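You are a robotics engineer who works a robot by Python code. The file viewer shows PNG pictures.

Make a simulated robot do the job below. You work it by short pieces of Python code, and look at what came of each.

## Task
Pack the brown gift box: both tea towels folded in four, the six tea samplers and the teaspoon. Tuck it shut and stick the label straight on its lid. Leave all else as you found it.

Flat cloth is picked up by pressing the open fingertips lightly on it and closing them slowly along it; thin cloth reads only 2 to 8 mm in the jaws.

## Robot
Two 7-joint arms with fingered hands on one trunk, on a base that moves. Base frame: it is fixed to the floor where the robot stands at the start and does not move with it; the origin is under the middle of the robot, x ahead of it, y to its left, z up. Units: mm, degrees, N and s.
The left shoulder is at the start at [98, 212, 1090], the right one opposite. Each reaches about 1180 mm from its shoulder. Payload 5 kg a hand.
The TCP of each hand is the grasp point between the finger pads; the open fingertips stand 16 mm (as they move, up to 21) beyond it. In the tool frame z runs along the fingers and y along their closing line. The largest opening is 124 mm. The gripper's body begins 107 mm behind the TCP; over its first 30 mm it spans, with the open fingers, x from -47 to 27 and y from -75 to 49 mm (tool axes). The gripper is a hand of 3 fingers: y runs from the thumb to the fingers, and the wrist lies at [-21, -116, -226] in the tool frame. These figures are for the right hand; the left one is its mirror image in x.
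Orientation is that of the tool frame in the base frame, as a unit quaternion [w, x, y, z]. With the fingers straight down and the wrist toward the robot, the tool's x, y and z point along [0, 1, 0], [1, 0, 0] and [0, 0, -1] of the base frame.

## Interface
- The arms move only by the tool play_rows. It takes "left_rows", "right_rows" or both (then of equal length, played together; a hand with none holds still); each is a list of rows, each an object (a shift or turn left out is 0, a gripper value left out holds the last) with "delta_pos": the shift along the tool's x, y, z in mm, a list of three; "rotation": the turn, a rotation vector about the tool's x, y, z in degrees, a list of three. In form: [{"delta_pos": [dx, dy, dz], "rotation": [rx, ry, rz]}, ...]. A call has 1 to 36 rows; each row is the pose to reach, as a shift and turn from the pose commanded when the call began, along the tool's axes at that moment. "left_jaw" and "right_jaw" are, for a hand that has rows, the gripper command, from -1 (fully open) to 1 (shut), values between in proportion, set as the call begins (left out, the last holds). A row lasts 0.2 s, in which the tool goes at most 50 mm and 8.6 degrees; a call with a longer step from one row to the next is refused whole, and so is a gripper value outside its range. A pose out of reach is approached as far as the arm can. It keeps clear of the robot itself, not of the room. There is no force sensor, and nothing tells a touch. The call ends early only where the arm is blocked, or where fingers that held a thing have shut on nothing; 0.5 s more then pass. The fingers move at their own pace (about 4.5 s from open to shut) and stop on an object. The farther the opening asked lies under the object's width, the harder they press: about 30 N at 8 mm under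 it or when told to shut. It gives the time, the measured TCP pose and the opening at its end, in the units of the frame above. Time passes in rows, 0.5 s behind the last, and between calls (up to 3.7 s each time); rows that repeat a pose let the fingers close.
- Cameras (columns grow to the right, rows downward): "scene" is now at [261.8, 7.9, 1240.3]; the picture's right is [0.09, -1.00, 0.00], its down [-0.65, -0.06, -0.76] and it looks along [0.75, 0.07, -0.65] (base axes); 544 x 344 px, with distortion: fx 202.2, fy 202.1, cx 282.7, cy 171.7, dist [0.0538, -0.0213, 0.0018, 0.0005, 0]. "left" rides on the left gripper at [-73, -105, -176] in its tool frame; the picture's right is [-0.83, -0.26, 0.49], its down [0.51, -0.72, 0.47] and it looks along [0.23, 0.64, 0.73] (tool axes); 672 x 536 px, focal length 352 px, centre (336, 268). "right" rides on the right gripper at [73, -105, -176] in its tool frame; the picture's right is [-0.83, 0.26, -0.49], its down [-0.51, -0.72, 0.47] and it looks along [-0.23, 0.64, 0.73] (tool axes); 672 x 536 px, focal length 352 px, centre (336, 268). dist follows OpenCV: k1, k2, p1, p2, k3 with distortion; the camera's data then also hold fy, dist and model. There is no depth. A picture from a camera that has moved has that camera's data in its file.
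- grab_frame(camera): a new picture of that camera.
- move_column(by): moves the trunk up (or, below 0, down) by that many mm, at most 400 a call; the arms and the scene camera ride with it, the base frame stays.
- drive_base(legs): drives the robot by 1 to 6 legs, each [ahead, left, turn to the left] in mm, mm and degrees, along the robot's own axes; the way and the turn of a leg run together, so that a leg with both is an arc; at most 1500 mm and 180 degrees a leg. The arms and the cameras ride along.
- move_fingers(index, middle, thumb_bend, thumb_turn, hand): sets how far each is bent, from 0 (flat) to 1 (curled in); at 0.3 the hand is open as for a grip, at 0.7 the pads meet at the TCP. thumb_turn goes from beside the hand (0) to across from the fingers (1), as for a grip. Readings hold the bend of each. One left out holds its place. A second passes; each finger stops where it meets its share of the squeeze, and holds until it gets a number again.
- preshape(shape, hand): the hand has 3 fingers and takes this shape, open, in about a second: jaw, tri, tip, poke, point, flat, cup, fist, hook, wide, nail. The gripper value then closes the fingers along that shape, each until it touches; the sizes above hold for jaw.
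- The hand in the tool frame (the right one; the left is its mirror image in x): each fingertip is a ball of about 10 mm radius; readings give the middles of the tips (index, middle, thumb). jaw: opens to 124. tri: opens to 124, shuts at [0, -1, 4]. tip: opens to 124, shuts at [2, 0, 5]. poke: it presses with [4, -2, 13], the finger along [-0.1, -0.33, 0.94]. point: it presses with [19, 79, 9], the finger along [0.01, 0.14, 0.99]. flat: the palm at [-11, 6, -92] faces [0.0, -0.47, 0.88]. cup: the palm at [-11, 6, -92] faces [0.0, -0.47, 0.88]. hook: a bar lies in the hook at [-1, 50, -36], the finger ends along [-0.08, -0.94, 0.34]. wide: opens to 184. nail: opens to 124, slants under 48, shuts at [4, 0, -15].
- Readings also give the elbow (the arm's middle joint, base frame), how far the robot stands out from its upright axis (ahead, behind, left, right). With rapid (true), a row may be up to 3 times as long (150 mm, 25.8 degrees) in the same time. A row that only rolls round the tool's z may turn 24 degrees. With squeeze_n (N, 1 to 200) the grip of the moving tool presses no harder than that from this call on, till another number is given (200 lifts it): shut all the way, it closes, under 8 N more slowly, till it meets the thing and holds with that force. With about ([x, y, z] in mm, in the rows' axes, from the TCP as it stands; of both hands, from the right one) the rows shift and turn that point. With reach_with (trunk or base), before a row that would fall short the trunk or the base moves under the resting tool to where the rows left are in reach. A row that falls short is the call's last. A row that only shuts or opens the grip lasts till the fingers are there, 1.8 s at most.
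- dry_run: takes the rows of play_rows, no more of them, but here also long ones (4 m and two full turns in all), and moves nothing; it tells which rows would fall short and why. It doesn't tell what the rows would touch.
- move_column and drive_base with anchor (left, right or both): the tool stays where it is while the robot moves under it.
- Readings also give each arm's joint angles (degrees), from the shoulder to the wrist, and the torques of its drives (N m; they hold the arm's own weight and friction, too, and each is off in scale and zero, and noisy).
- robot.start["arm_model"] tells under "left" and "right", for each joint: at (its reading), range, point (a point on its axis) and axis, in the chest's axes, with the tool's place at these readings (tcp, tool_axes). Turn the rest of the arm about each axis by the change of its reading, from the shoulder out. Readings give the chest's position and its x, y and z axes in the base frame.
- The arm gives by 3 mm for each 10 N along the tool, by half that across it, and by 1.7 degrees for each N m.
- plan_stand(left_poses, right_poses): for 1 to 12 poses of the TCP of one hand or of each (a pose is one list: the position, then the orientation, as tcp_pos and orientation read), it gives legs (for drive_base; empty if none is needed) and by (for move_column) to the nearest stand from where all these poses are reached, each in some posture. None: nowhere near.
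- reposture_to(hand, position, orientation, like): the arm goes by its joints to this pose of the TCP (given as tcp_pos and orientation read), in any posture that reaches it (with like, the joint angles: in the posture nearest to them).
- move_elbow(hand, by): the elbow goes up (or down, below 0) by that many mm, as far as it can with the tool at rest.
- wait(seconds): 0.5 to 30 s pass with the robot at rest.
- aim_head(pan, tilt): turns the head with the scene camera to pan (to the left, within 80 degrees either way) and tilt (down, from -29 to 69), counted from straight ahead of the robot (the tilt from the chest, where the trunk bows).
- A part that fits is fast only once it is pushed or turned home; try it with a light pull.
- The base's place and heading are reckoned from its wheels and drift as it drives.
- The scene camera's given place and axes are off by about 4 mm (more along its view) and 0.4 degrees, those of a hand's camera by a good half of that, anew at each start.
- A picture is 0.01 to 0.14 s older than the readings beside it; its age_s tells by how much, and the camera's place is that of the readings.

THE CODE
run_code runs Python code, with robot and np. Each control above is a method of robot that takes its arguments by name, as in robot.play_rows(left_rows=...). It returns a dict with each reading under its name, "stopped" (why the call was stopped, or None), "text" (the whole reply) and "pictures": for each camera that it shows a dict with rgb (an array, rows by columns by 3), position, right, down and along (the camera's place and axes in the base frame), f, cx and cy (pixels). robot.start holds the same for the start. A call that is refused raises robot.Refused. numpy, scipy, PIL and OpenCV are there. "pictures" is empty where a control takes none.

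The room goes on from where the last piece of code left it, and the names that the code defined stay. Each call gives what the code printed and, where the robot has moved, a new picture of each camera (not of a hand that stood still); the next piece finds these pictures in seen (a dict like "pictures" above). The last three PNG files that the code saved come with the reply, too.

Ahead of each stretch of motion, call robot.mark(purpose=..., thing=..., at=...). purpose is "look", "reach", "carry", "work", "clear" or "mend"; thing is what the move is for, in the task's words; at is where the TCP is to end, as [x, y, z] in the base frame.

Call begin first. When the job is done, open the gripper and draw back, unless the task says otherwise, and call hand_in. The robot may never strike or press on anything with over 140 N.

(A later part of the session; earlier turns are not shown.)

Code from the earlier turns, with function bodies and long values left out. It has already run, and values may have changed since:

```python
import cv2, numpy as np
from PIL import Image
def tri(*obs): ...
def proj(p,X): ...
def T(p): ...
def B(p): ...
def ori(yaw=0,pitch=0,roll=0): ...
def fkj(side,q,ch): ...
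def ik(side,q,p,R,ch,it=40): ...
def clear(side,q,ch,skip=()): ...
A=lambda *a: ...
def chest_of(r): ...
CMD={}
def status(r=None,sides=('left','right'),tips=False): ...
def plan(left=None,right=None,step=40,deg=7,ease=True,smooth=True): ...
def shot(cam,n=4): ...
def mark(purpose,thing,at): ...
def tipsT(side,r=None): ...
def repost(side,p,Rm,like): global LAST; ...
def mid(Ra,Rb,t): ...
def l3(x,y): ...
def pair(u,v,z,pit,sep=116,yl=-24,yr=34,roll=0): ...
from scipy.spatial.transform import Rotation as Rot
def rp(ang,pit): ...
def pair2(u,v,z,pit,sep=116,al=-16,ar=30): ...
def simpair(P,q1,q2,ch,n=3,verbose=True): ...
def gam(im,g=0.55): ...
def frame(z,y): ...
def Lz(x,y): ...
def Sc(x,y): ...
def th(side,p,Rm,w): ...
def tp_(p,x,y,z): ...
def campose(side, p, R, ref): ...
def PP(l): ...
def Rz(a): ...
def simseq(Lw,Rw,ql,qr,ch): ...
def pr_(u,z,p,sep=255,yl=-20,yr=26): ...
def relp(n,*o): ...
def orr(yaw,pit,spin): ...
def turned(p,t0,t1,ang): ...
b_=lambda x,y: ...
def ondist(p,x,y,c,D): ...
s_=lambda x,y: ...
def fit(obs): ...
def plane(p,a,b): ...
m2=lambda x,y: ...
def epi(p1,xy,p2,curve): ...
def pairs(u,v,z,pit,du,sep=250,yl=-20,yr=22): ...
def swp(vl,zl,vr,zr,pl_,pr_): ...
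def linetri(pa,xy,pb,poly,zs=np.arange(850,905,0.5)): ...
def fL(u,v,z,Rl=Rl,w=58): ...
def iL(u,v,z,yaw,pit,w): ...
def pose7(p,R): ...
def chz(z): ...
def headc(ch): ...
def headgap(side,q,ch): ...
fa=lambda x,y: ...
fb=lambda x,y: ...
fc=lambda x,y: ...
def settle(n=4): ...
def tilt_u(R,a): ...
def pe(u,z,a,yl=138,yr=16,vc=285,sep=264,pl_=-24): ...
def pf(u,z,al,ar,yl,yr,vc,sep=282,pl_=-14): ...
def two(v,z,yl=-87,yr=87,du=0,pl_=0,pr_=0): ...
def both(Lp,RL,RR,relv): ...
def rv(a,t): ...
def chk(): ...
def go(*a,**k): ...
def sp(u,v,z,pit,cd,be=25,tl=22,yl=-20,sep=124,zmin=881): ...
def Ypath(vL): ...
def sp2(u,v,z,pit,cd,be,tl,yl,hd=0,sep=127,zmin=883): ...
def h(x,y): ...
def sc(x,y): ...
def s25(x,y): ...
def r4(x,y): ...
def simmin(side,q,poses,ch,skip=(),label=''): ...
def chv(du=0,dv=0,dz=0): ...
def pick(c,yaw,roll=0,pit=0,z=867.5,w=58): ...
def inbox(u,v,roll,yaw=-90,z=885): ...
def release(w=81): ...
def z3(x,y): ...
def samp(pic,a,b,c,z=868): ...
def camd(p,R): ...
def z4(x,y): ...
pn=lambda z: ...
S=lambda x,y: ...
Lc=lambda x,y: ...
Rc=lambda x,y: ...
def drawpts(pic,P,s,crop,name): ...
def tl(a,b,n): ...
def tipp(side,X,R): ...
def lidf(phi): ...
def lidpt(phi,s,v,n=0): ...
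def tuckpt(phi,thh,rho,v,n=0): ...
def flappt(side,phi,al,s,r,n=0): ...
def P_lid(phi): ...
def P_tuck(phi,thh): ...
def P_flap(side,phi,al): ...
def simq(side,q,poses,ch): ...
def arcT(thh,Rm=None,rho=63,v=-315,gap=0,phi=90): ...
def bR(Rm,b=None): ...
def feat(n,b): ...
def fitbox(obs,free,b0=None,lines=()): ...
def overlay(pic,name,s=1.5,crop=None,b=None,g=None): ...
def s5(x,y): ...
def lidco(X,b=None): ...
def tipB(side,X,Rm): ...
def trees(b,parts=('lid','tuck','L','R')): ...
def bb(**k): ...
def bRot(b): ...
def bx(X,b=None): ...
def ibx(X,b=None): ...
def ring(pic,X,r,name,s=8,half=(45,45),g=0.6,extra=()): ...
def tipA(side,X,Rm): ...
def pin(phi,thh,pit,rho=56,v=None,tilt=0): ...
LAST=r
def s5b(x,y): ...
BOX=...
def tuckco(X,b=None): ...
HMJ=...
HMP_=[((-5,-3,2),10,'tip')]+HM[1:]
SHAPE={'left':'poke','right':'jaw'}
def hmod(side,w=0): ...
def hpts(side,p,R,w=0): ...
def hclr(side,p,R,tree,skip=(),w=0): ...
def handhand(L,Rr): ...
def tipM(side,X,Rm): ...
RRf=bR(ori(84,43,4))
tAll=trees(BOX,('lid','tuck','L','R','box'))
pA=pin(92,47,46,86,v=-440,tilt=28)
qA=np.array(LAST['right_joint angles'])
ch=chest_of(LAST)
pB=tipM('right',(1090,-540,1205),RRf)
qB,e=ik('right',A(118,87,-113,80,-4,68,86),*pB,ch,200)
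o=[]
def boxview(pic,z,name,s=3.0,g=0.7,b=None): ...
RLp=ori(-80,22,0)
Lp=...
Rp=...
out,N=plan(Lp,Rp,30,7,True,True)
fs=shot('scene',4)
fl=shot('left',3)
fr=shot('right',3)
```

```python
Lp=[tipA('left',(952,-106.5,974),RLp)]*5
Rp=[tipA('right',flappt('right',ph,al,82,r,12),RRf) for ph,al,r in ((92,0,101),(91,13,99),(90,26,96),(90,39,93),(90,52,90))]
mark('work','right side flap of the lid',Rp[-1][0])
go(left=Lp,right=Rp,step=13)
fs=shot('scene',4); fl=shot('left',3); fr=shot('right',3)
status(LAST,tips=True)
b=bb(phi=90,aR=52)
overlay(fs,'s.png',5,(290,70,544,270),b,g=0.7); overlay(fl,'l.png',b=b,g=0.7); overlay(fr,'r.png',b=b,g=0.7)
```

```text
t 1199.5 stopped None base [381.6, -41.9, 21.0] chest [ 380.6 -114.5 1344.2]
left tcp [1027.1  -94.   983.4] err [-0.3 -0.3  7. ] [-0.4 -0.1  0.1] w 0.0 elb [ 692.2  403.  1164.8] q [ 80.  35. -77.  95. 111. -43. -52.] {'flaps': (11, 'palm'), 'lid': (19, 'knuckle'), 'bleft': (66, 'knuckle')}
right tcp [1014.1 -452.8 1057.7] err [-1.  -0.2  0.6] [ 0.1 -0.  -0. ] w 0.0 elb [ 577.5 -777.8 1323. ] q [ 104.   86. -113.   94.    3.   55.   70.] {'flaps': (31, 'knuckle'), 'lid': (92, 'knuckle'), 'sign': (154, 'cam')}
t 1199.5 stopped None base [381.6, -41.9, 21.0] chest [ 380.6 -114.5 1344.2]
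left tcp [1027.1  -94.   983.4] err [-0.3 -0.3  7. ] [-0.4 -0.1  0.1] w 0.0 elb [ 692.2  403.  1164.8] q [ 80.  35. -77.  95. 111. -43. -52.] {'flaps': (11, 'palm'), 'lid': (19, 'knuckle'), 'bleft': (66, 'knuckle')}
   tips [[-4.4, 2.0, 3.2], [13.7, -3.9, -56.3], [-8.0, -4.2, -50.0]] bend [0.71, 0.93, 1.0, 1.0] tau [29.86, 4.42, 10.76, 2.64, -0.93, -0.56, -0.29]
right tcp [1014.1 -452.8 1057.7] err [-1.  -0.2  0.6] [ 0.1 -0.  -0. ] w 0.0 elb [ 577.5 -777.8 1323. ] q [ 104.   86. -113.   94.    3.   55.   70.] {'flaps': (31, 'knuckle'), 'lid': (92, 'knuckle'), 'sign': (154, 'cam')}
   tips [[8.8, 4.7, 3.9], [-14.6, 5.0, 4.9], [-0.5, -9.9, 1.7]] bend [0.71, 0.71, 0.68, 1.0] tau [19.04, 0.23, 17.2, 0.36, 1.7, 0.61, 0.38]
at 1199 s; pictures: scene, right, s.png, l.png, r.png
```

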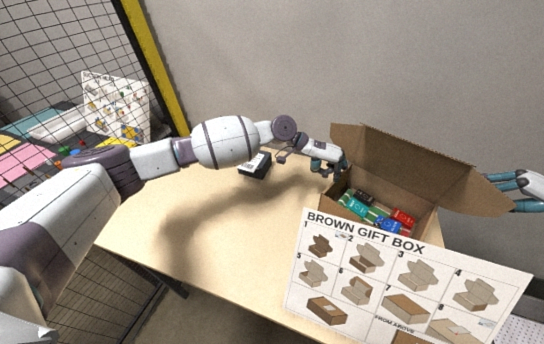

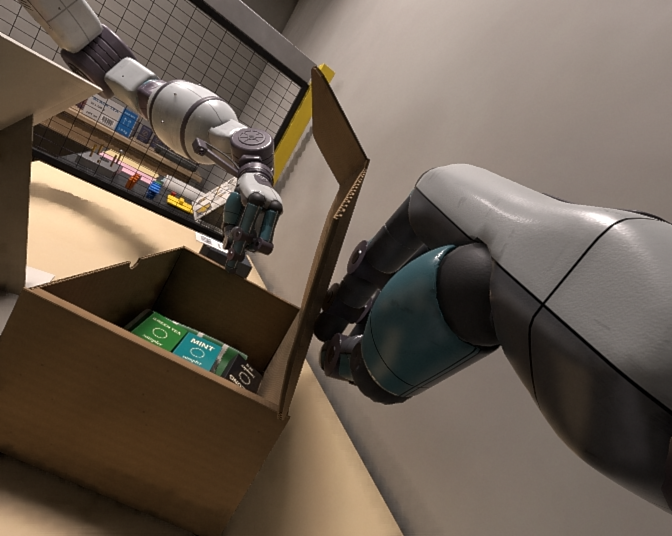

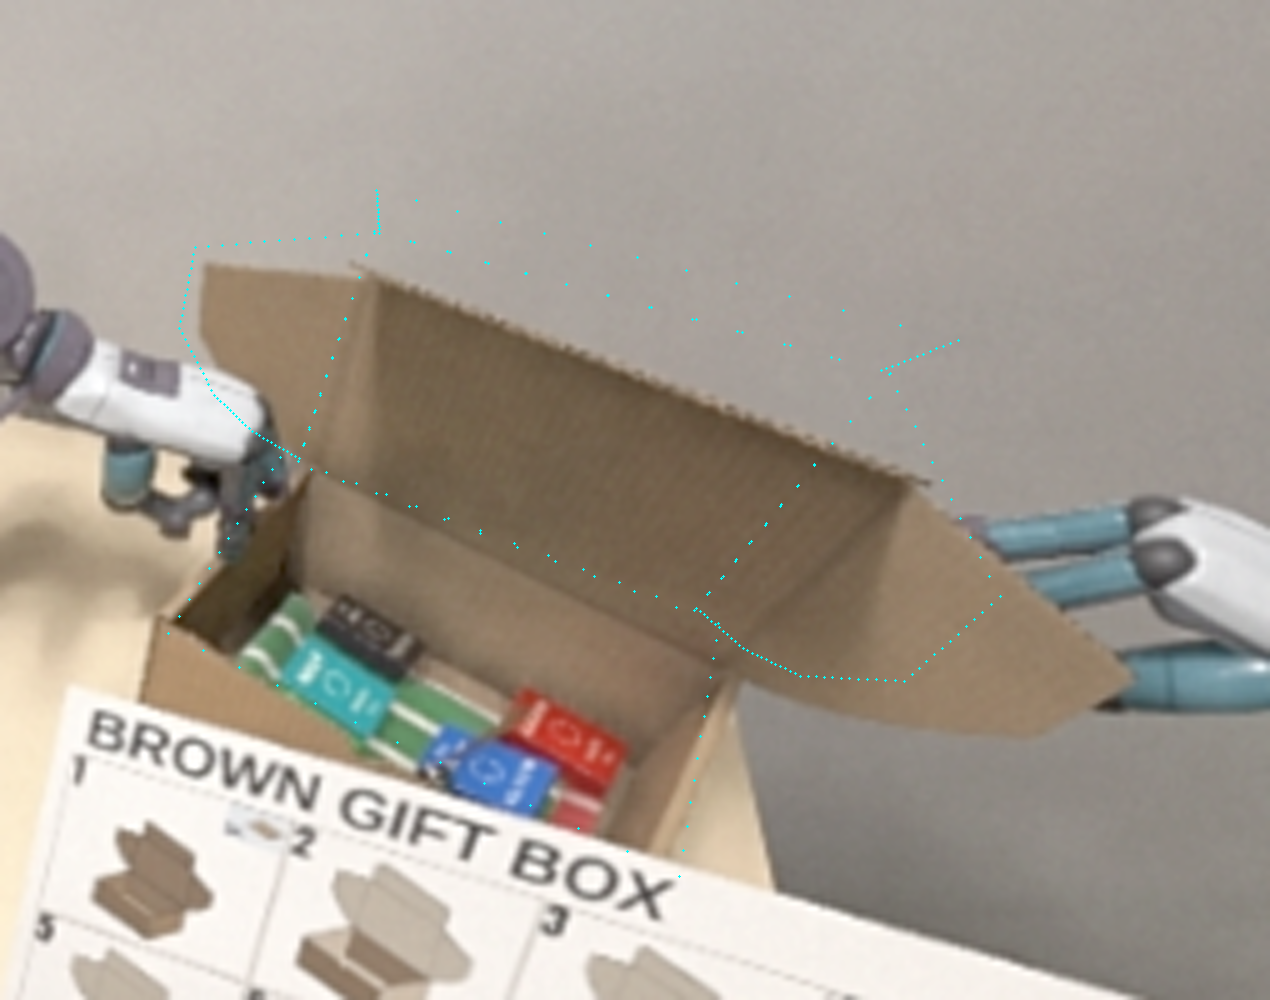

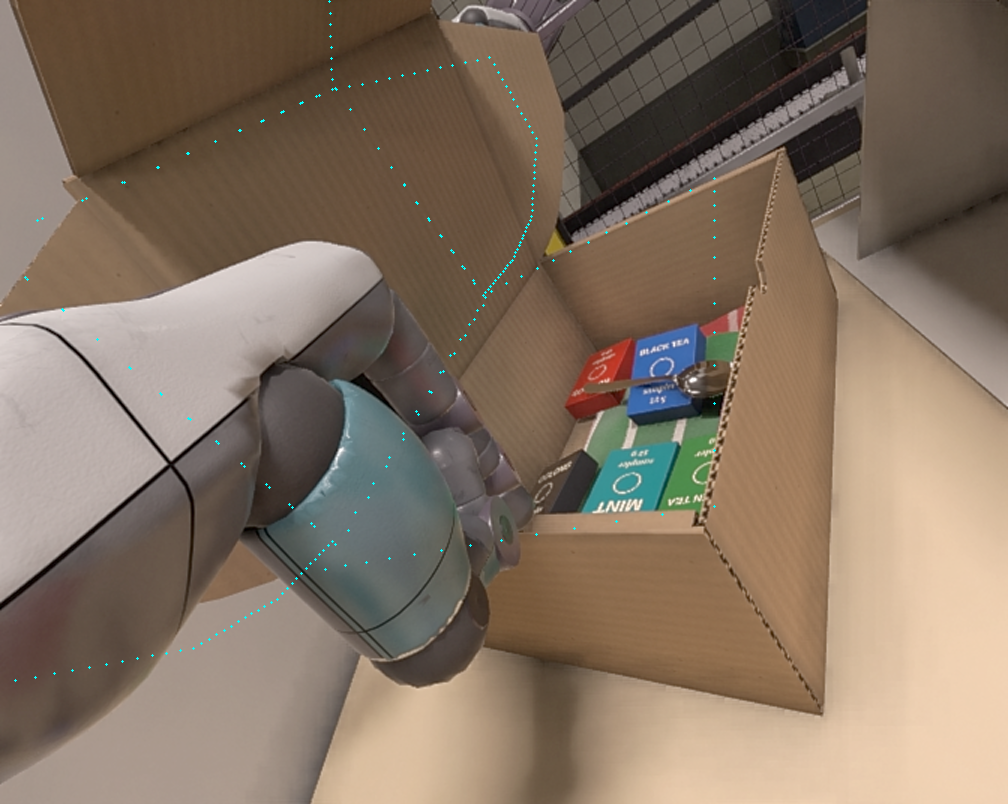

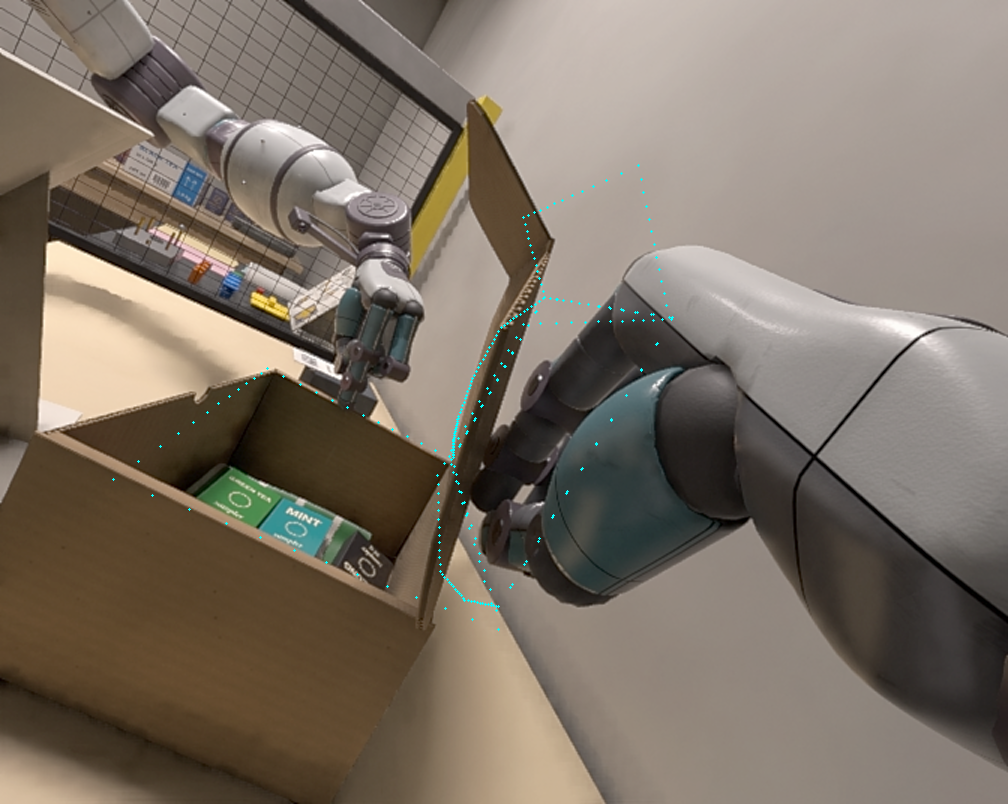

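```python
obs=[(fl,'FLt',*h(707,532)),(fl,'FLb',*h(823,714)),(fl,'FRt',*h(782,150)),(fl,'FRb',*h(838,300)),(fl,'CR',*h(438,17)),(fl,'R1',*h(538,33)),(fl,'CL',*h(68,181)),
     (fr,'FLt',*h(275,370)),(fr,'FRt',*h(37,433)),(fr,'CR',*h(551,241)),(fr,'R1',*h(503,327)),
     (fs,'FLt',*s5(160,616)),(fs,'R1',*s5(1133,678)),(fs,'L1',*s5(205,265)),(fs,'R2',*s5(1035,740))]
BOXp=dict(BOX)
BOX=fitbox(obs,['du','dv','yaw','phi','aR','aL'],b0=bb(phi=80,yaw=-22,aR=8))
print([ (n,np.round(feat(n,BOX))) for n in ('FLb','FRb','BLb','BRb')])
print(np.round(lidco(tipsT('right')[0])),np.round(ibx(tipsT('left')[0])))
overlay(fs,'s.png',5,(290,70,544,270),g=0.7); overlay(fl,'l.png',g=0.7); overlay(fr,'r.png',g=0.7)
```

```text
{'du': 16.2, 'dv': 8.1, 'yaw': -22.5, 'phi': 76.9, 'th': 47.0, 'aL': -0.6, 'aR': 6.6, 'dz': 0.0, 'pit': 0.0, 'rol': 0.0}
[('lFLt', 2.4), ('lFLb', 2.0), ('lFRt', 1.3), ('lFRb', 2.9), ('lCR', 7.9), ('lR1', 8.1), ('lCL', 0.6), ('rFLt', 2.3), ('rFRt', 3.3), ('rCR', 4.2), ('rR1', 1.2), ('sFLt', 4.6), ('sR1', 3.0), ('sL1', 4.3), ('sR2', 1.3)] []
[('FLb', array([956., -64., 850.])), ('FRb', array([ 842., -338.,  850.])), ('BLb', array([1148., -143.,  850.])), ('BRb', array([1034., -418.,  850.]))]
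[  83. -432.    6.] [ 950. -106.  981.]
at 1199 s; pictures: s.png, l.png, r.png
```

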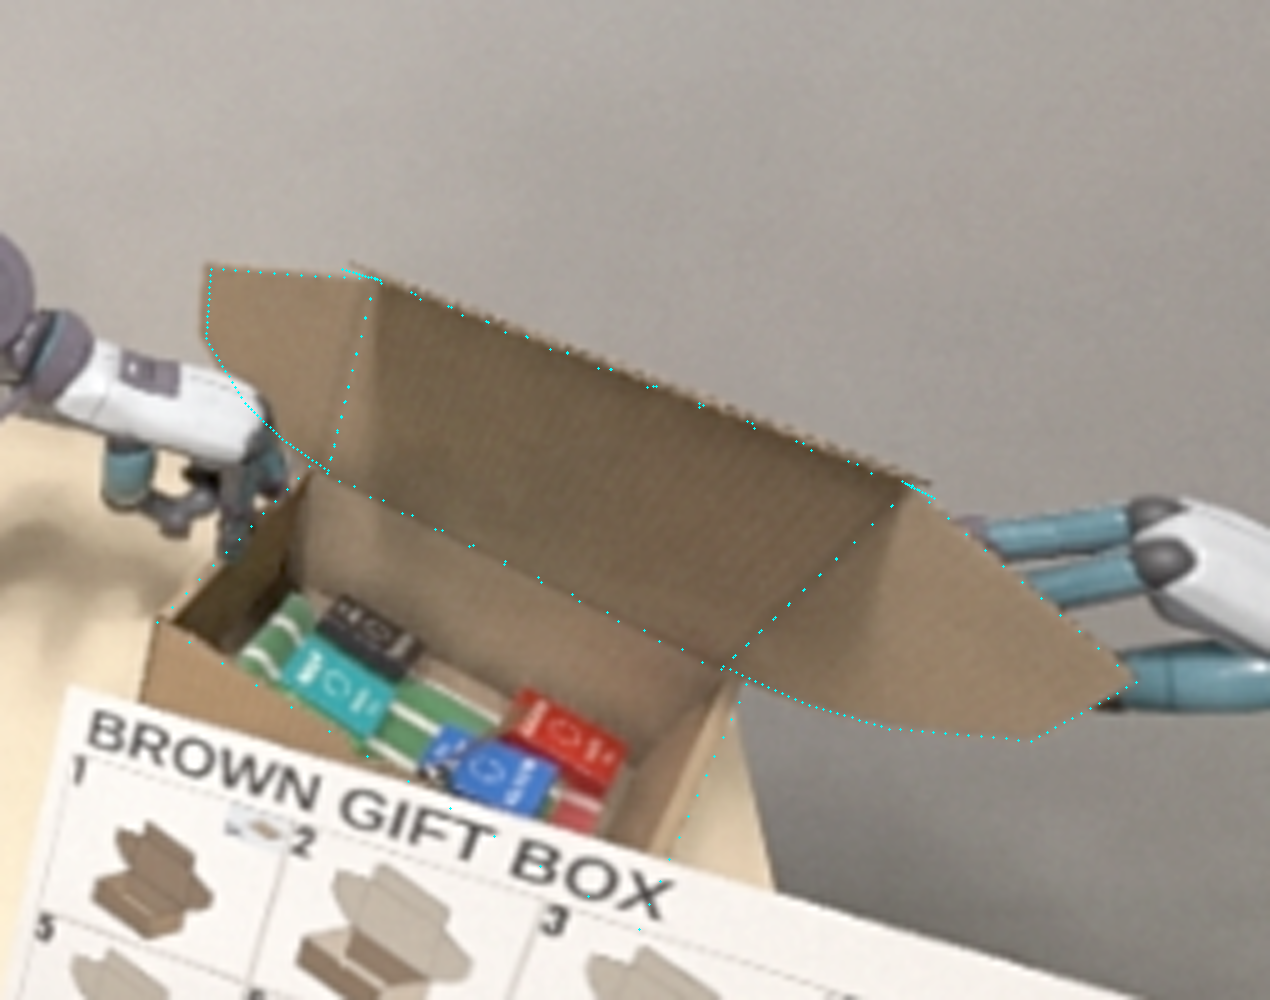

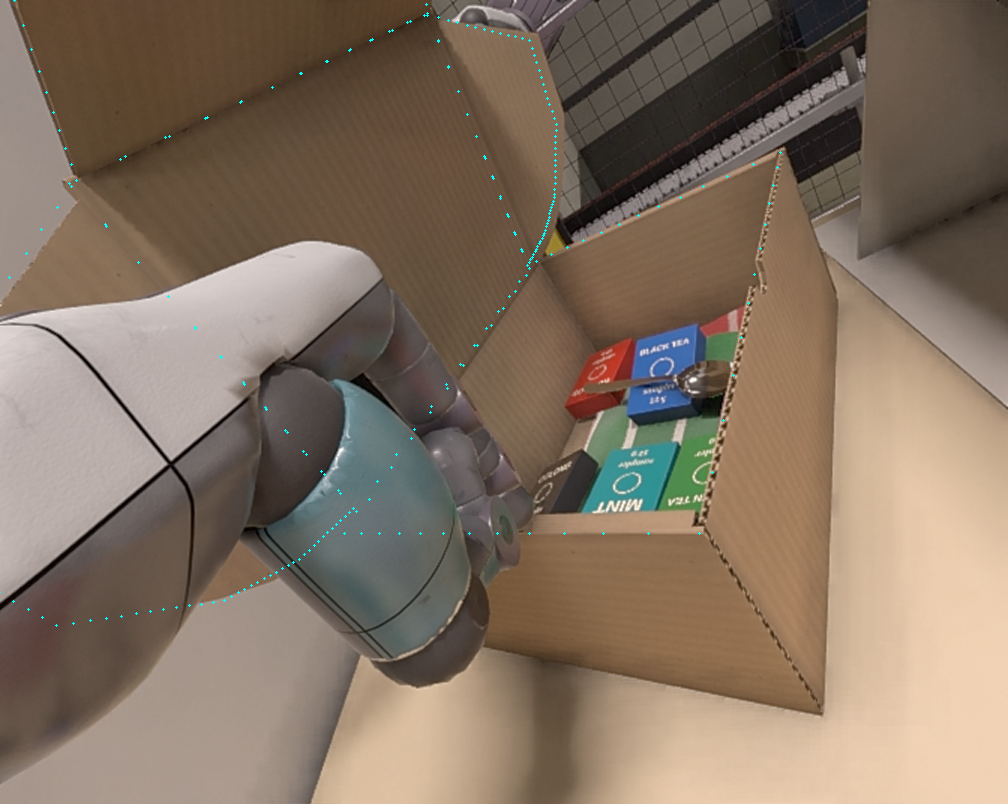

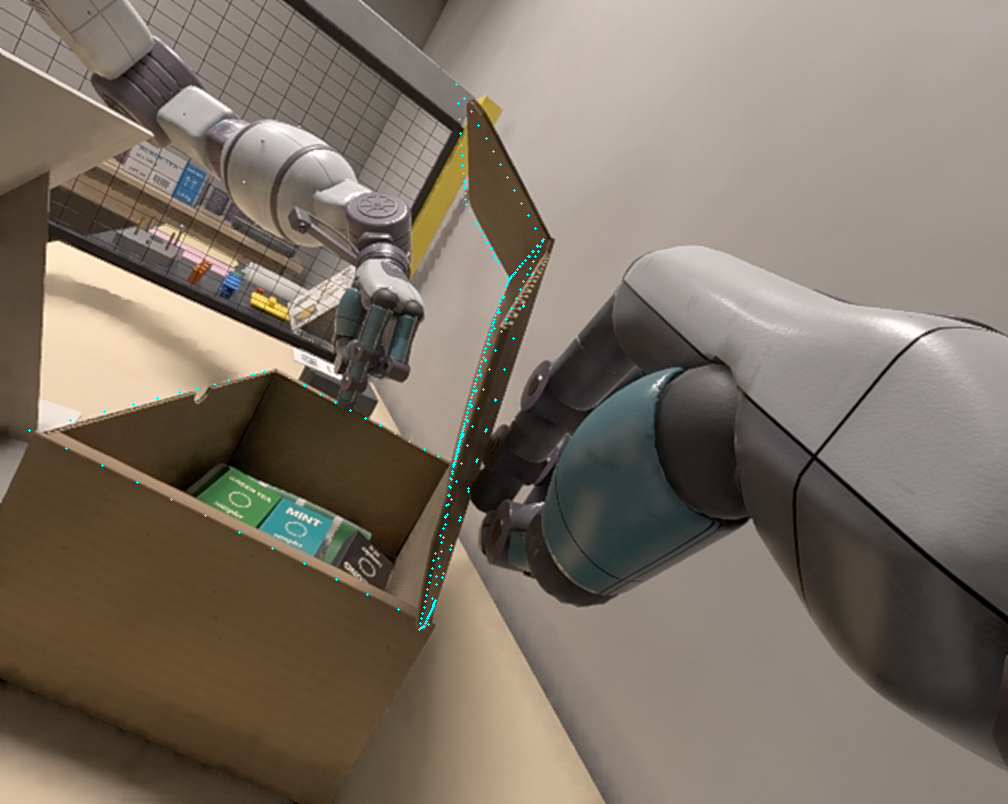

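```python
def fframe(side,phi,al):
    sg=1 if side=='left' else -1; e,nn=lidf(phi); a=np.radians(al); o=A(0,sg,0)
    return o*np.cos(a)-nn*np.sin(a), e, nn*np.cos(a)+o*np.sin(a)
def fpin(side,b,al,dl=0,t=48,s=128,r=88,back=0):
    f,e,n=fframe(side,b['phi'],al); tt=np.radians(t); z=-(np.cos(tt)*f+np.sin(tt)*e)
    R0=np.stack([np.cross(n,z),n,z],1)@Rot.from_euler('x',-dl,degrees=True).as_matrix()
    return (bx(flappt(side,b['phi'],al,s,r)-z*back,b),bR(R0,b))
SHAPE['left']='jaw'
qL=np.array(LAST['left_joint angles']); qR=np.array(LAST['right_joint angles']); ch=chest_of(LAST)
b0=bb(aR=0,aL=0); b1=bb(du=36,dv=5,yaw=-6,phi=90)
for t in (40,55):
  for side,q in (('left',qL),('right',qR)):
    print(side,t)
    seq=[(b0,0,0,70),(b0,0,0,0),(b1,20,12,0),(b1,40,3,0),(b1,62,-15,0),(b1,75,-20,0)]
    for b,al,dl,back in seq:
        pz=fpin(side,b,al,dl,t,back=back); q,m6,tr,em=simq(side,q,[pz],ch)
        b2=dict(b); b2.update(aL=al,aR=al)
        print('  ',al,np.round(pz[0]),np.round(q),'m6',m6,em,'wr',np.round(fkj(side,q,ch)[2][6]),hclr(side,*pz,trees(b2,('lid','tuck'))),list(clear(side,q,ch,('lid','flaps','bleft','bright','bfront')).items())[:1])
```

```text
left 40
   0 [1160.  -10. 1145.] [ 89.  37. -75.  80. 128. -39.  -4.] m6 39 0 wr [1123.  171. 1224.] (121, 'tip') [('wall', (60, 'knuckle'))]
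   0 [1148.  -63. 1101.] [ 87.  34. -78.  82. 125. -33.  -2.] m6 33 0 wr [1112.  117. 1180.] (68, 'tip') [('wall', (71, 'knuckle'))]
   20 [1110.  -35. 1104.] [ 133.   26. -146.  112.  162.   38.   21.] m6 7 29 wr [ 968.   89. 1174.] (69, 'tip') [('wall', (154, 'knuckle'))]
   40 [1082.  -48. 1104.] [ 131.   27. -146.  116.  162.   46.   27.] m6 40 86 wr [ 932.   86. 1149.] (68, 'tip') [('sign', (139, 'fore'))]
   62 [1058.  -71. 1104.] [ 130.   27. -146.  118.  162.   42.   40.] m6 42 118 wr [ 918.   75. 1143.] (66, 'tip') [('sign', (126, 'fore'))]
   75 [1049.  -89. 1104.] [ 128.   26. -146.  120.  162.   49.   46.] m6 44 149 wr [ 897.   63. 1125.] (65, 'tip') [('sign', (100, 'fore'))]
right 40
   0 [ 948. -519. 1145.] [ 91. 114. -94. 130.  25.  -9. 114.] m6 2 0 wr [ 794. -621. 1224.] (121, 'tip') [('sign', (108, 'thumb'))]
   0 [ 978. -474. 1101.] [ 109.  107. -113.  130.   14.  -16.  120.] m6 13 0 wr [ 824. -575. 1180.] (68, 'tip') [('sign', (84, 'wrist'))]
   20 [1064. -466. 1104.] [ 116.   96. -117.  125.   15.  -33.  133.] m6 22 0 wr [ 898. -537. 1191.] (69, 'tip') [('sign', (87, 'fore'))]
   40 [1040. -448. 1104.] [ 117.   94. -117.  133.   17.  -53.  144.] m6 43 0 wr [ 868. -486. 1201.] (68, 'tip') [('sign', (68, 'fore'))]
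   62 [1021. -420. 1104.] [ 118.   91. -117.  136.   26.  -62.  153.] m6 58 0 wr [ 857. -451. 1214.] (66, 'tip') [('sign', (77, 'wrist'))]
   75 [1016. -401. 1104.] [ 117.   85. -117.  139.   26.  -73.  167.] m6 67 0 wr [ 850. -411. 1215.] (65, 'tip') [('sign', (74, 'wrist'))]
left 55
   0 [1152.  -21. 1157.] [ 99.  39. -85.  89. 107. -34.  14.] m6 34 0 wr [1096.  134. 1271.] (107, 'tip') [('wall', (77, 'knuckle'))]
   0 [1148.  -63. 1101.] [ 97.  36. -88.  89. 102. -28.  18.] m6 28 0 wr [1092.   92. 1215.] (67, 'tip') [('wall', (81, 'knuckle'))]
   20 [1110.  -35. 1104.] [ 94.  40. -87. 113.  29. -58. 110.] m6 22 0 wr [ 968.   42. 1223.] (68, 'tip') [('wall', (155, 'knuckle'))]
   40 [1082.  -48. 1104.] [ 94.  35. -85. 117.  31. -77. 123.] m6 65 0 wr [ 939.   -0. 1237.] (67, 'tip') [('sign', (146, 'fore'))]
   62 [1058.  -71. 1104.] [ 92.  32. -80. 116.  42. -86. 135.] m6 80 0 wr [ 932.  -26. 1253.] (66, 'tip') [('sign', (156, 'wrist'))]
   75 [1049.  -89. 1104.] [ 91.  28. -79. 116.  42. -94. 147.] m6 90 0 wr [ 920.  -56. 1255.] (65, 'tip') [('sign', (139, 'fore'))]
right 55
   0 [ 951. -506. 1157.] [ 54. 117. -60. 135.  17. -22. 127.] m6 2 0 wr [ 801. -575. 1271.] (107, 'tip') [('sign', (113, 'thumb'))]
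   0 [ 978. -474. 1101.] [ 54. 106. -62. 134.  12. -29. 127.] m6 26 0 wr [ 829. -543. 1215.] (67, 'tip') [('sign', (86, 'wrist'))]
   20 [1064. -466. 1104.] [ 51.  93. -50. 127.  28. -45. 117.] m6 34 0 wr [ 910. -513. 1223.] (68, 'tip') [('sign', (113, 'fore'))]
   40 [1040. -448. 1104.] [ 54.  89. -47. 132.  33. -66. 126.] m6 52 0 wr [ 890. -465. 1237.] (67, 'tip') [('sign', (115, 'wrist'))]
   62 [1021. -420. 1104.] [ 56.  84. -45. 133.  45. -76. 136.] m6 70 0 wr [ 888. -438. 1253.] (66, 'tip') [('sign', (120, 'fore'))]
   75 [1016. -401. 1104.] [ 57.  79. -44. 134.  45. -87. 147.] m6 82 0 wr [ 884. -406. 1255.] (65, 'tip') [('sign', (102, 'fore'))]
at 1199 s; pictures: none, as the robot has not moved
```

```python
TP,SP,RP=57,135,84
def fp(side,b,al,dl=0,back=0): return fpin(side,b,al,dl,TP,SP,RP,back)
def hmod(side,w=0):
    M=HMJ if SHAPE[side]=='jaw' else HMP_
    P=np.array([x[0] for x in M],float)
    if SHAPE[side]=='jaw':
        wf,wt=(w/2,w/2) if np.isscalar(w) else w
        f=np.clip((P[:,2]+105)/105,0,1); P[:,1]+=np.where(P[:,1]>0,wf,-wt)*f
    return P*[1 if side=='left' else -1,1,1],np.array([x[1] for x in M],float),[x[2] for x in M]
def push(side,b,al,Rm,s=131,r=81):
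    "pose with the nearer of index/middle tip on the flap's outer face, tips' middle over (s,r)"
    P=hmod(side)[0]; f,e,n=fframe(side,b['phi'],al); n=bRot(b)@n; a,c=Rm@P[0],Rm@P[6]; m=(a+c)/2
    return (bx(flappt(side,b['phi'],al,s,r,11.5),b)-m+n*abs((a-c)@n)/2,Rm)
def bw(b,**k): b=dict(b); b.update(k); return b
for side,q0 in (('left',qL),('right',A(120,105,-112,132,35,-30,110))):
    sg=1 if side=='left' else -1
    q=ik(side,q0,*fp(side,b0,0,0,70),ch,200)[0]
    q,m6,tr,em=simq(side,q,[fp(side,b0,0),fp(side,b1,20,10),fp(side,b1,40,2),fp(side,b1,62,-15)],ch); R62=fp(side,b1,62,-15)[1]
    print(side,np.round(q),m6,em,list(clear(side,q,ch,('lid','flaps','bleft','bright','bfront')).items())[:1])
    T90=trees(bw(b1,aL=95,aR=95),('lid','tuck','L','R','box')); T45=trees(bw(b1,phi=45,aL=95,aR=95),('lid','tuck','L','R','box'))
    res=[]
    for yaw in range(-60,101,10):
      for pit in range(-70,31,10):
        for rol in range(0,71,10):
            Rm=bR(ori(sg*yaw,pit,-sg*rol),b1)
            p90=push(side,b1,95,Rm); p45=push(side,bw(b1,phi=45),95,Rm)
            c=[hclr(side,*p90,T90,('tip','d0','mtip'),w=(0,35)),hclr(side,*p45,T45,('tip','d0','mtip'),w=(0,35))]
            if min(c[0][0],c[1][0])<3: continue
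            q2,e=ik(side,q,*p90,ch,60); q3,e3=ik(side,q2,*p45,ch,60)
            cl=clear(side,q3,ch,('lid','flaps','bleft','bright','bfront')).get('sign',(200,))[0]
            if cl>35 and e+e3<2: res.append((round(np.degrees(Rot.from_matrix(Rm@R62.T).magnitude())),yaw,pit,rol,c,cl,np.round(q2[4:]).tolist(),np.round(q3[4:]).tolist()))
    res.sort(key=lambda x:x[0]); print(len(res))
    for x in res[:10]: print('   ',x)
```

```text
left [ 95.  31. -82. 115.  45. -86. 136.] 24 0 [('sign', (169, 'wrist'))]
380
    (10, 50, -20, 30, [(8, 'ttip'), (4, 'tb')], 73, [56.0, -85.0, 131.0], [46.0, -83.0, 138.0])
    (10, 50, -20, 40, [(8, 'ttip'), (9, 'tmcp')], 45, [47.0, -80.0, 138.0], [36.0, -79.0, 145.0])
    (14, 40, -10, 40, [(5, 'ttip'), (8, 'ttip')], 36, [41.0, -75.0, 129.0], [28.0, -74.0, 136.0])
    (15, 40, -20, 40, [(3, 'ttip'), (10, 'ttip')], 63, [52.0, -72.0, 127.0], [40.0, -70.0, 133.0])
    (18, 50, -30, 40, [(9, 'ttip'), (3, 'tmcp')], 69, [56.0, -77.0, 137.0], [45.0, -74.0, 143.0])
    (19, 40, -20, 50, [(4, 'ttip'), (11, 'ttip')], 45, [43.0, -66.0, 135.0], [30.0, -65.0, 141.0])
    (22, 40, -30, 40, [(4, 'ttip'), (8, 'tmcp')], 89, [63.0, -71.0, 124.0], [52.0, -67.0, 130.0])
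    (23, 30, -10, 40, [(4, 'ttip'), (8, 'ttip')], 57, [46.0, -66.0, 118.0], [33.0, -65.0, 124.0])
    (23, 50, -30, 50, [(10, 'ttip'), (8, 'tmcp')], 43, [46.0, -72.0, 146.0], [34.0, -70.0, 151.0])
    (24, 40, -30, 50, [(5, 'ttip'), (9, 'ttip')], 68, [54.0, -65.0, 133.0], [42.0, -62.0, 138.0])
right [ 117.   85. -107.  132.   49.  -75.  138.] 39 0 [('sign', (140, 'fore'))]
253
    (10, 50, -20, 30, [(8, 'ttip'), (4, 'tmcp')], 45, [61.0, -73.0, 132.0], [46.0, -68.0, 142.0])
    (22, 40, -30, 40, [(4, 'ttip'), (9, 'ttip')], 36, [71.0, -57.0, 122.0], [55.0, -49.0, 131.0])
    (28, 50, -40, 40, [(10, 'ttip'), (5, 'tmcp')], 39, [76.0, -58.0, 132.0], [61.0, -49.0, 141.0])
    (30, 30, -10, 20, [(3, 'ttip'), (3, 'tb')], 59, [61.0, -73.0, 105.0], [47.0, -68.0, 115.0])
    (30, 40, -40, 40, [(8, 'ttip'), (6, 'ttip')], 52, [84.0, -56.0, 116.0], [71.0, -46.0, 123.0])
    (32, 40, -40, 30, [(8, 'ttip'), (6, 'ttip')], 83, [90.0, -64.0, 108.0], [79.0, -55.0, 113.0])
    (33, 20, -20, 40, [(5, 'ttip'), (12, 'ttip')], 41, [76.0, -49.0, 94.0], [59.0, -40.0, 103.0])
    (35, 20, -10, 30, [(7, 'ttip'), (10, 'ttip')], 41, [63.0, -57.0, 96.0], [46.0, -50.0, 107.0])
    (35, 30, -40, 40, [(7, 'ttip'), (7, 'ttip')], 70, [93.0, -56.0, 100.0], [82.0, -45.0, 104.0])
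    (35, 30, -40, 50, [(7, 'ttip'), (7, 'ttip')], 42, [88.0, -46.0, 107.0], [75.0, -35.0, 114.0])
at 1199 s; pictures: none, as the robot has not moved
```

```python
tAll=trees(b0,('lid','tuck','L','R','box'))
qL=np.array(LAST['left_joint angles']); qR=np.array(LAST['right_joint angles']); ch=chest_of(LAST)
Rq=ori(58,30,12)
Rp=[tipM('right',flappt('right',77,0,88,66,26),RRf),tipM('right',flappt('right',77,0,135,125,36),mid(RRf,Rq,0.5)),tipM('right',flappt('right',77,0,205,150,25),Rq)]
qA,m6,tr,em=simq('right',qR,Rp,ch); print(np.round(qA),m6)
pB=fp('right',b0,0,0,78)
qB,e=ik('right',A(122,108,-110,130,30,-24,112),*pB,ch,200); print(np.round(qB),e,np.round(fkj('right',qB,ch)[2][[3,6]]).tolist())
o=[]
for t in np.linspace(0,1,11):
    q=qA+(qB-qA)*t; tcp,Rt,_,_=fkj('right',q,ch); o.append((np.round(tcp).astype(int).tolist(),hclr('right',tcp,Rt,tAll,w=45)[0],list(clear('right',q,ch,('lid','flaps','bright')).items())[0][1][0]))
print(o)
pL=fp('left',b0,0,0,78); R0=CMD['left'][1]
Lp=[(CMD['left'][0]+A(-2,3,22),R0),(A(1015,-30,1085),mid(R0,pL[1],0.2)),(A(1030,20,1170),mid(R0,pL[1],0.45))]
Lp2=[(A(1090,5,1190),mid(R0,pL[1],0.75)),pL]
SHAPE['left']='poke'; out,N=plan(Lp,Rp,35,7,True,True)
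print([hclr('left',p,R.as_matrix(),tAll)[0] for p,R in zip(*out['left'])],[hclr('right',p,R.as_matrix(),tAll,w=20)[0] for p,R in zip(*out['right'])])
SHAPE['left']='jaw'; print([hclr('left',*x,tAll,w=w) for x,w in ((Lp[-1],124),(Lp2[0],110),(Lp2[1],90))])
simmin('left',qL,Lp+Lp2,ch,('lid','flaps','bleft'));
```

```text
[ 114.  100. -100.  100.  -26.   60.  112.] 58
[105. 111. -92. 137.  49. -38.  85.] 0.005699487670018387 [[370.0, -796.0, 1340.0], [800.0, -568.0, 1290.0]]
[([964, -546, 1180], 62, 214), ([983, -522, 1210], 68, 214), ([1000, -506, 1238], 84, 217), ([1014, -498, 1261], 101, 213), ([1025, -497, 1276], 112, 208), ([1032, -499, 1281], 117, 207), ([1032, -504, 1275], 114, 206), ([1026, -508, 1260], 101, 203), ([1010, -510, 1235], 80, 185), ([985, -508, 1205], 54, 157), ([948, -503, 1171], 43, 123)]
[1, 28, 58, 69, 83, 93, 110, 120] [10, 21, 26, 27, 26, 33, 49, 60]
[(70, 'tip'), (66, 'mtip'), (58, 'mtip')]
 [1025  -91  998] err 0 q [ 81  36 -77  96 111 -43 -50] elb [ 692  408 1175] {}
 [1015  -30 1085] err 0 q [ 86  44 -75 102 114 -43 -37] elb [ 657  460 1223] {}
 [1030   20 1170] err 0 q [ 92  49 -74 103 116 -44 -21] elb [ 636  487 1269] {}
 [1090    5 1190] err 0 q [ 97  45 -79  97 110 -40   0] elb [ 669  466 1294] {}
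 [1148  -22 1171] err 0 q [100  39 -84  90 103 -35  18] elb [ 707  433 1304] {}
at 1199 s; pictures: none, as the robot has not moved
```

```python
mark('mend','side flaps of the lid (take both in a pinch)',fp('right',b0,0)[0])
go(left=Lp,right=Rp,wr=46,step=35)
r=robot.preshape(shape='jaw',hand='left'); LAST=r
qA=np.array(LAST['right_joint angles']); ch=chest_of(LAST)
qB,e=ik('right',A(118,108,-105,135,40,-32,100),*pB,ch,200)
o=[hclr('right',*fkj('right',qA+(qB-qA)*t,ch)[:2],tAll,w=46)[0] for t in np.linspace(0,1,11)]; print(np.round(qB),o)
assert min(o)>25
repost('right',*pB,qB)
go(left=Lp2,wl=50,step=22)
fs=shot('scene',4); fl=shot('left',3); fr=shot('right',3)
BOX=dict(b0)
overlay(fs,'s.png',5,(290,70,544,270),g=0.7); overlay(fl,'l.png',g=0.7); overlay(fr,'r.png',g=0.7)
```

```text
t 1201.6 stopped None base [381.6, -41.8, 21.1] chest [ 381.8 -114.1 1344.5]
left tcp [1030.    20.4 1169.6] err [ 0.   0.4 -0.4] [ 0.2 -0.   0.1] w 0.0 elb [ 635.9  487.9 1268. ] q [ 92.  49. -74. 103. 115. -44. -20.] {'flaps': (65, 'knuckle'), 'lid': (120, 'knuckle'), 'fence': (152, 'elbow')}
right tcp [ 963.5 -545.5 1179.4] err [-0.1  0.7 -0.3] [-0.1  0.1  0.1] w 44.2 elb [ 470.2 -798.9 1325.9] q [ 114.  100. -101.  100.  -26.   60.  112.] {'flaps': (127, 'knuckle'), 'lid': (182, 'knuckle'), 'sign': (213, 'thumb')}
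[111. 112. -97. 137.  50. -40.  83.] [62, 68, 86, 104, 116, 122, 119, 105, 83, 55, 43]
t 1205.9 stopped None base [381.6, -41.8, 21.1] chest [ 382.  -114.1 1343.7]
right tcp [ 947.9 -503.2 1170.1] err [-0.5 -0.4 -1.1] [ 0.  -0.1 -0.1] w 44.2 elb [ 368.8 -794.6 1336.1] q [106. 112. -93. 137.  49. -38.  85.] {'sign': (121, 'thumb'), 'flaps': (134, 'knuckle'), 'lid': (184, 'knuckle')}
t 1207.9 stopped None base [381.6, -41.9, 21.1] chest [ 381.7 -114.3 1344.2]
left tcp [1147.9  -21.7 1171.2] err [-0.2 -0.  -0. ] [ 0.  -0.  -0.4] w 49.6 elb [ 707.6  433.6 1304. ] q [100.  39. -84.  90. 104. -35.  17.] {'flaps': (53, 'thumb'), 'wall': (83, 'knuckle'), 'lid': (125, 'knuckle')}
at 1208 s; pictures: scene, right, left, s.png, l.png, r.png
```

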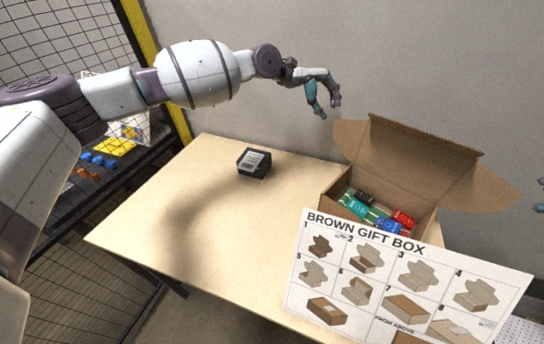

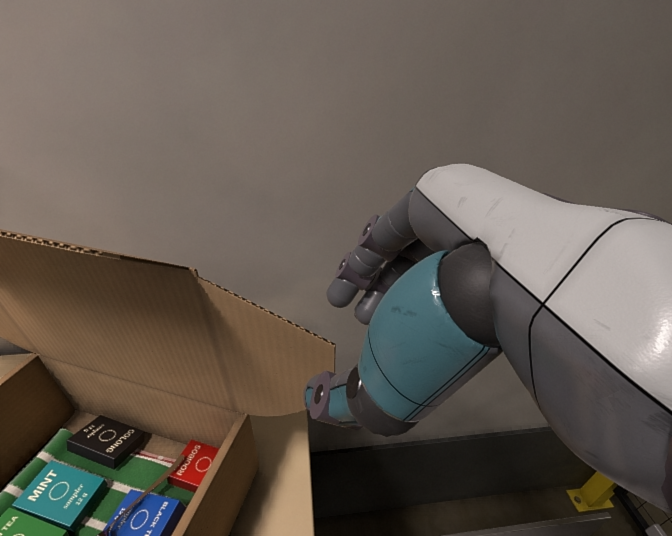

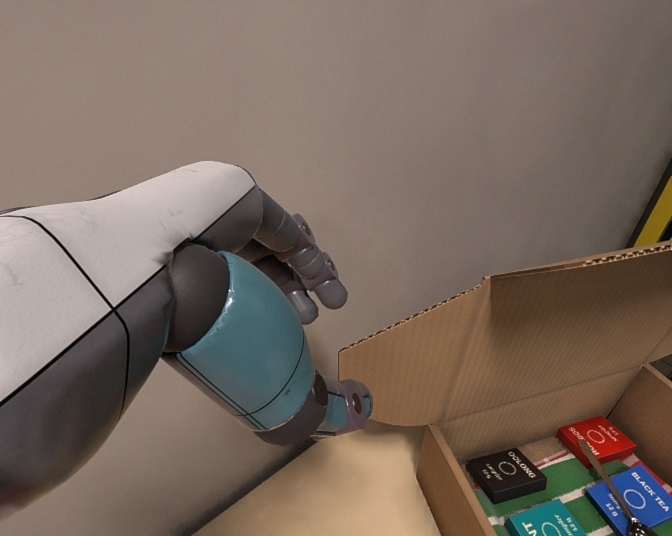

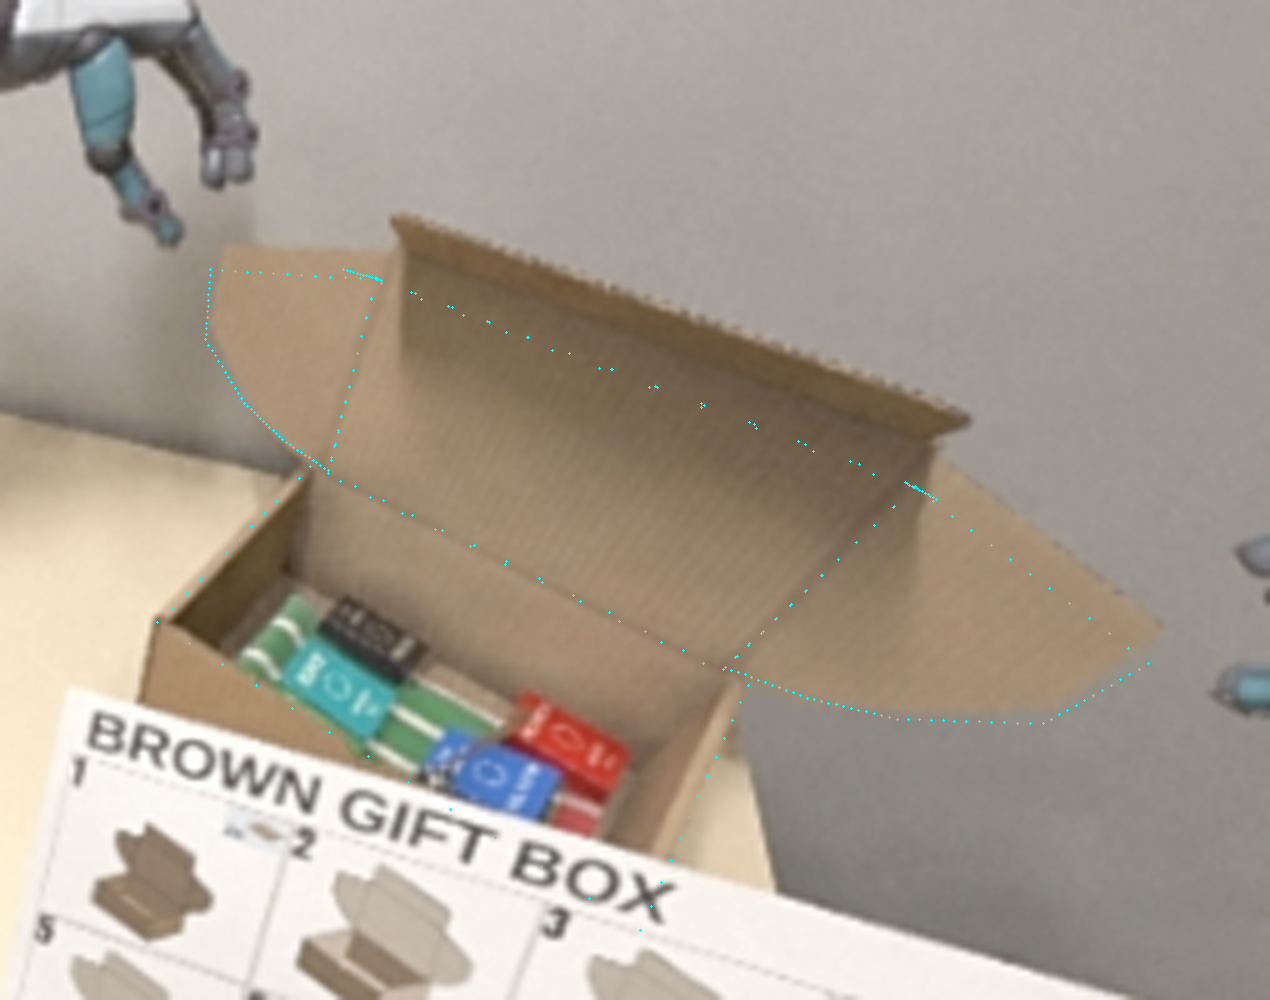

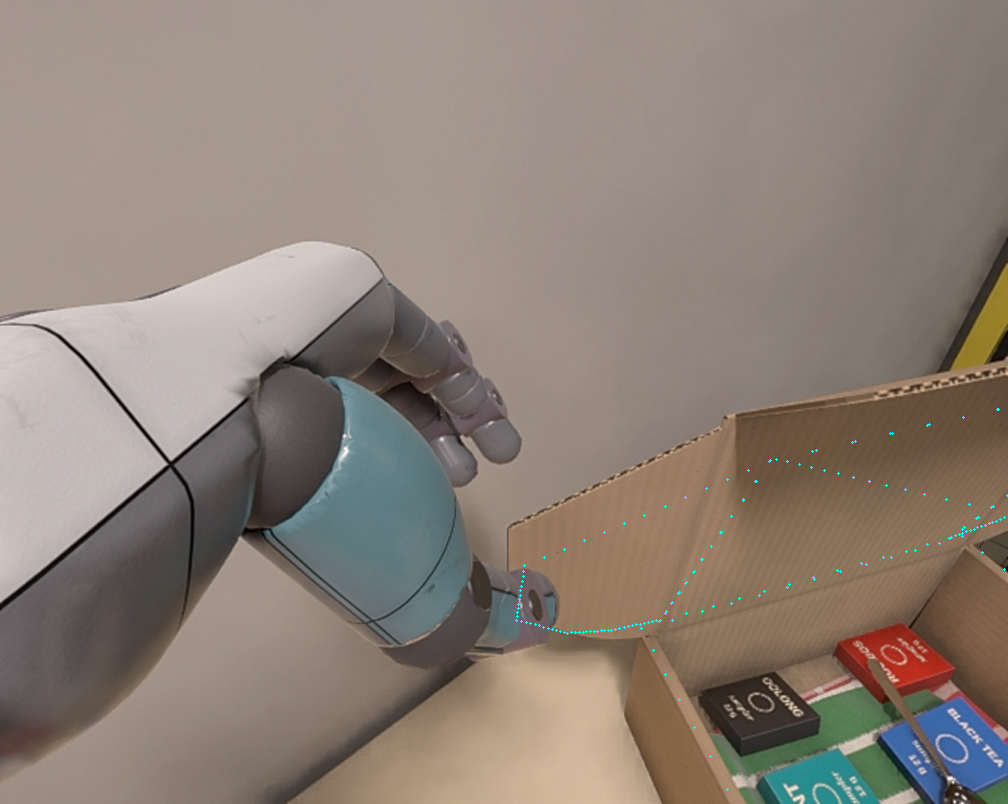

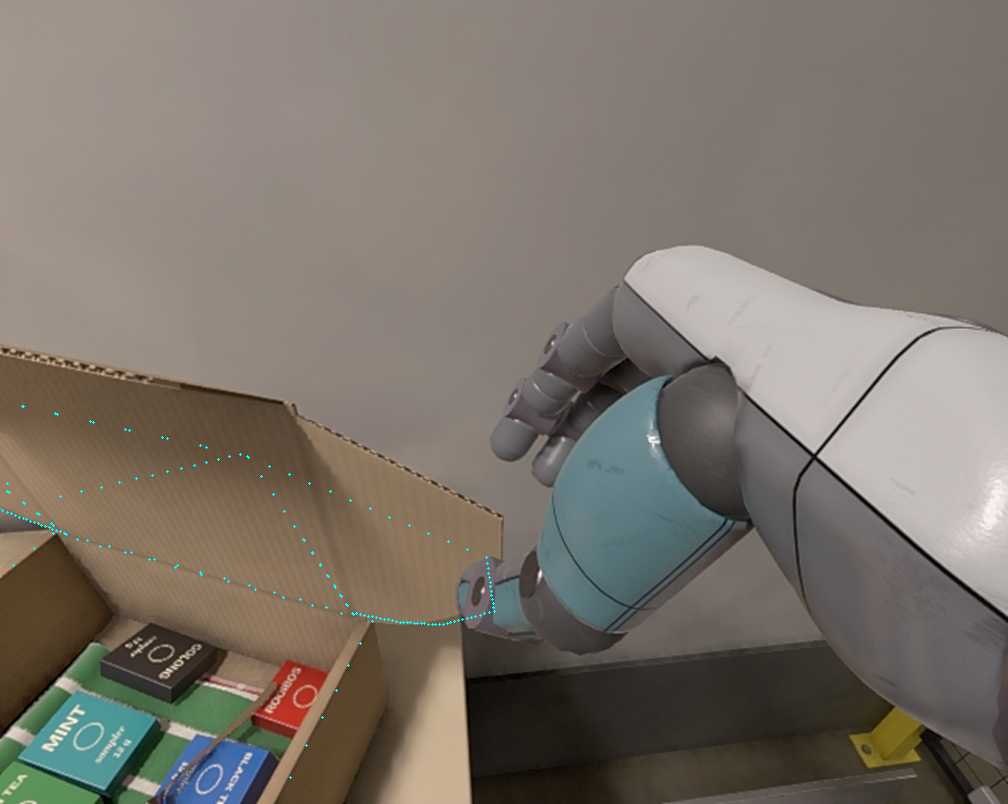

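```python
obs=[(fl,'L1',*h(509,527)),(fl,'CL',*h(729,416)),(fl,'HR',*h(966,549)),(fl,'HL',*h(657,638)),
     (fr,'R1',*h(502,518)),(fr,'CR',*h(291,404)),(fr,'HL',*h(62,533)),(fr,'HR',*h(362,620)),
     (fs,'FLt',*s5(158,617)),(fs,'R1',*s5(1163,626)),(fs,'L1',*s5(226,246)),(fs,'R2',*s5(1053,707)),(fs,'CR',*s5(938,443))]
BOX=fitbox(obs,['du','dv','yaw','phi','aR','aL','th'],b0=bb(phi=88),lines=[(fs,'TL','TR',*s5(500,248)),(fs,'TL','TR',*s5(850,373)),(fl,'TL','TR',*h(940,381)),(fr,'TL','TR',*h(60,361))])
for n,o in (('L1',[(fl,*h(509,527)),(fs,*s5(226,246))]),('R1',[(fr,*h(502,518)),(fs,*s5(1163,626))]),('CR',[(fr,*h(291,404)),(fs,*s5(938,443))]),('HL',[(fl,*h(657,638)),(fr,*h(62,533))]),('HR',[(fl,*h(966,549)),(fr,*h(362,620))])):
    X,e=tri(*o); print(n,np.round(ibx(T(X)),1),np.round(lidco(T(X)),1),e)
overlay(fl,'l.png',3,(320,230,672,536),g=0.7); overlay(fr,'r.png',3,(0,220,352,526),g=0.7)
```

```text
{'du': 14.5, 'dv': 8.7, 'yaw': -22.6, 'phi': 87.3, 'th': 47.0, 'aL': 1.2, 'aR': 0.1, 'dz': 0.0, 'pit': 0.0, 'rol': 0.0}
[('lL1', 0.8), ('lCL', 3.1), ('lHR', 8.3), ('lHL', 6.6), ('rR1', 1.2), ('rCR', 2.3), ('rHL', 3.9), ('rHR', 4.1), ('sFLt', 5.2), ('sR1', 1.0), ('sL1', 4.3), ('sR2', 0.5), ('sCR', 0.9)] [ 0.8 -0.3 -2.9  1.9]
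L1 [1067.3    1.  1131.3] [155.8   1.   -6.9] [1.0, 1.0]
R1 [1073.2 -496.  1126.6] [ 150.8 -496.    -1.2] [1.1, 1.1]
CR [1074.6 -382.7 1172.8] [ 196.9 -382.7    2.4] [0.3, 0.3]
HL [1079.  -108.9  972.9] [  -3.  -108.9   -2.6] [5.2, 5.2]
HR [1076.8 -390.4  973.7] [  -2.1 -390.4   -4.8] [4.5, 4.5]
at 1208 s; pictures: l.png, r.png
```

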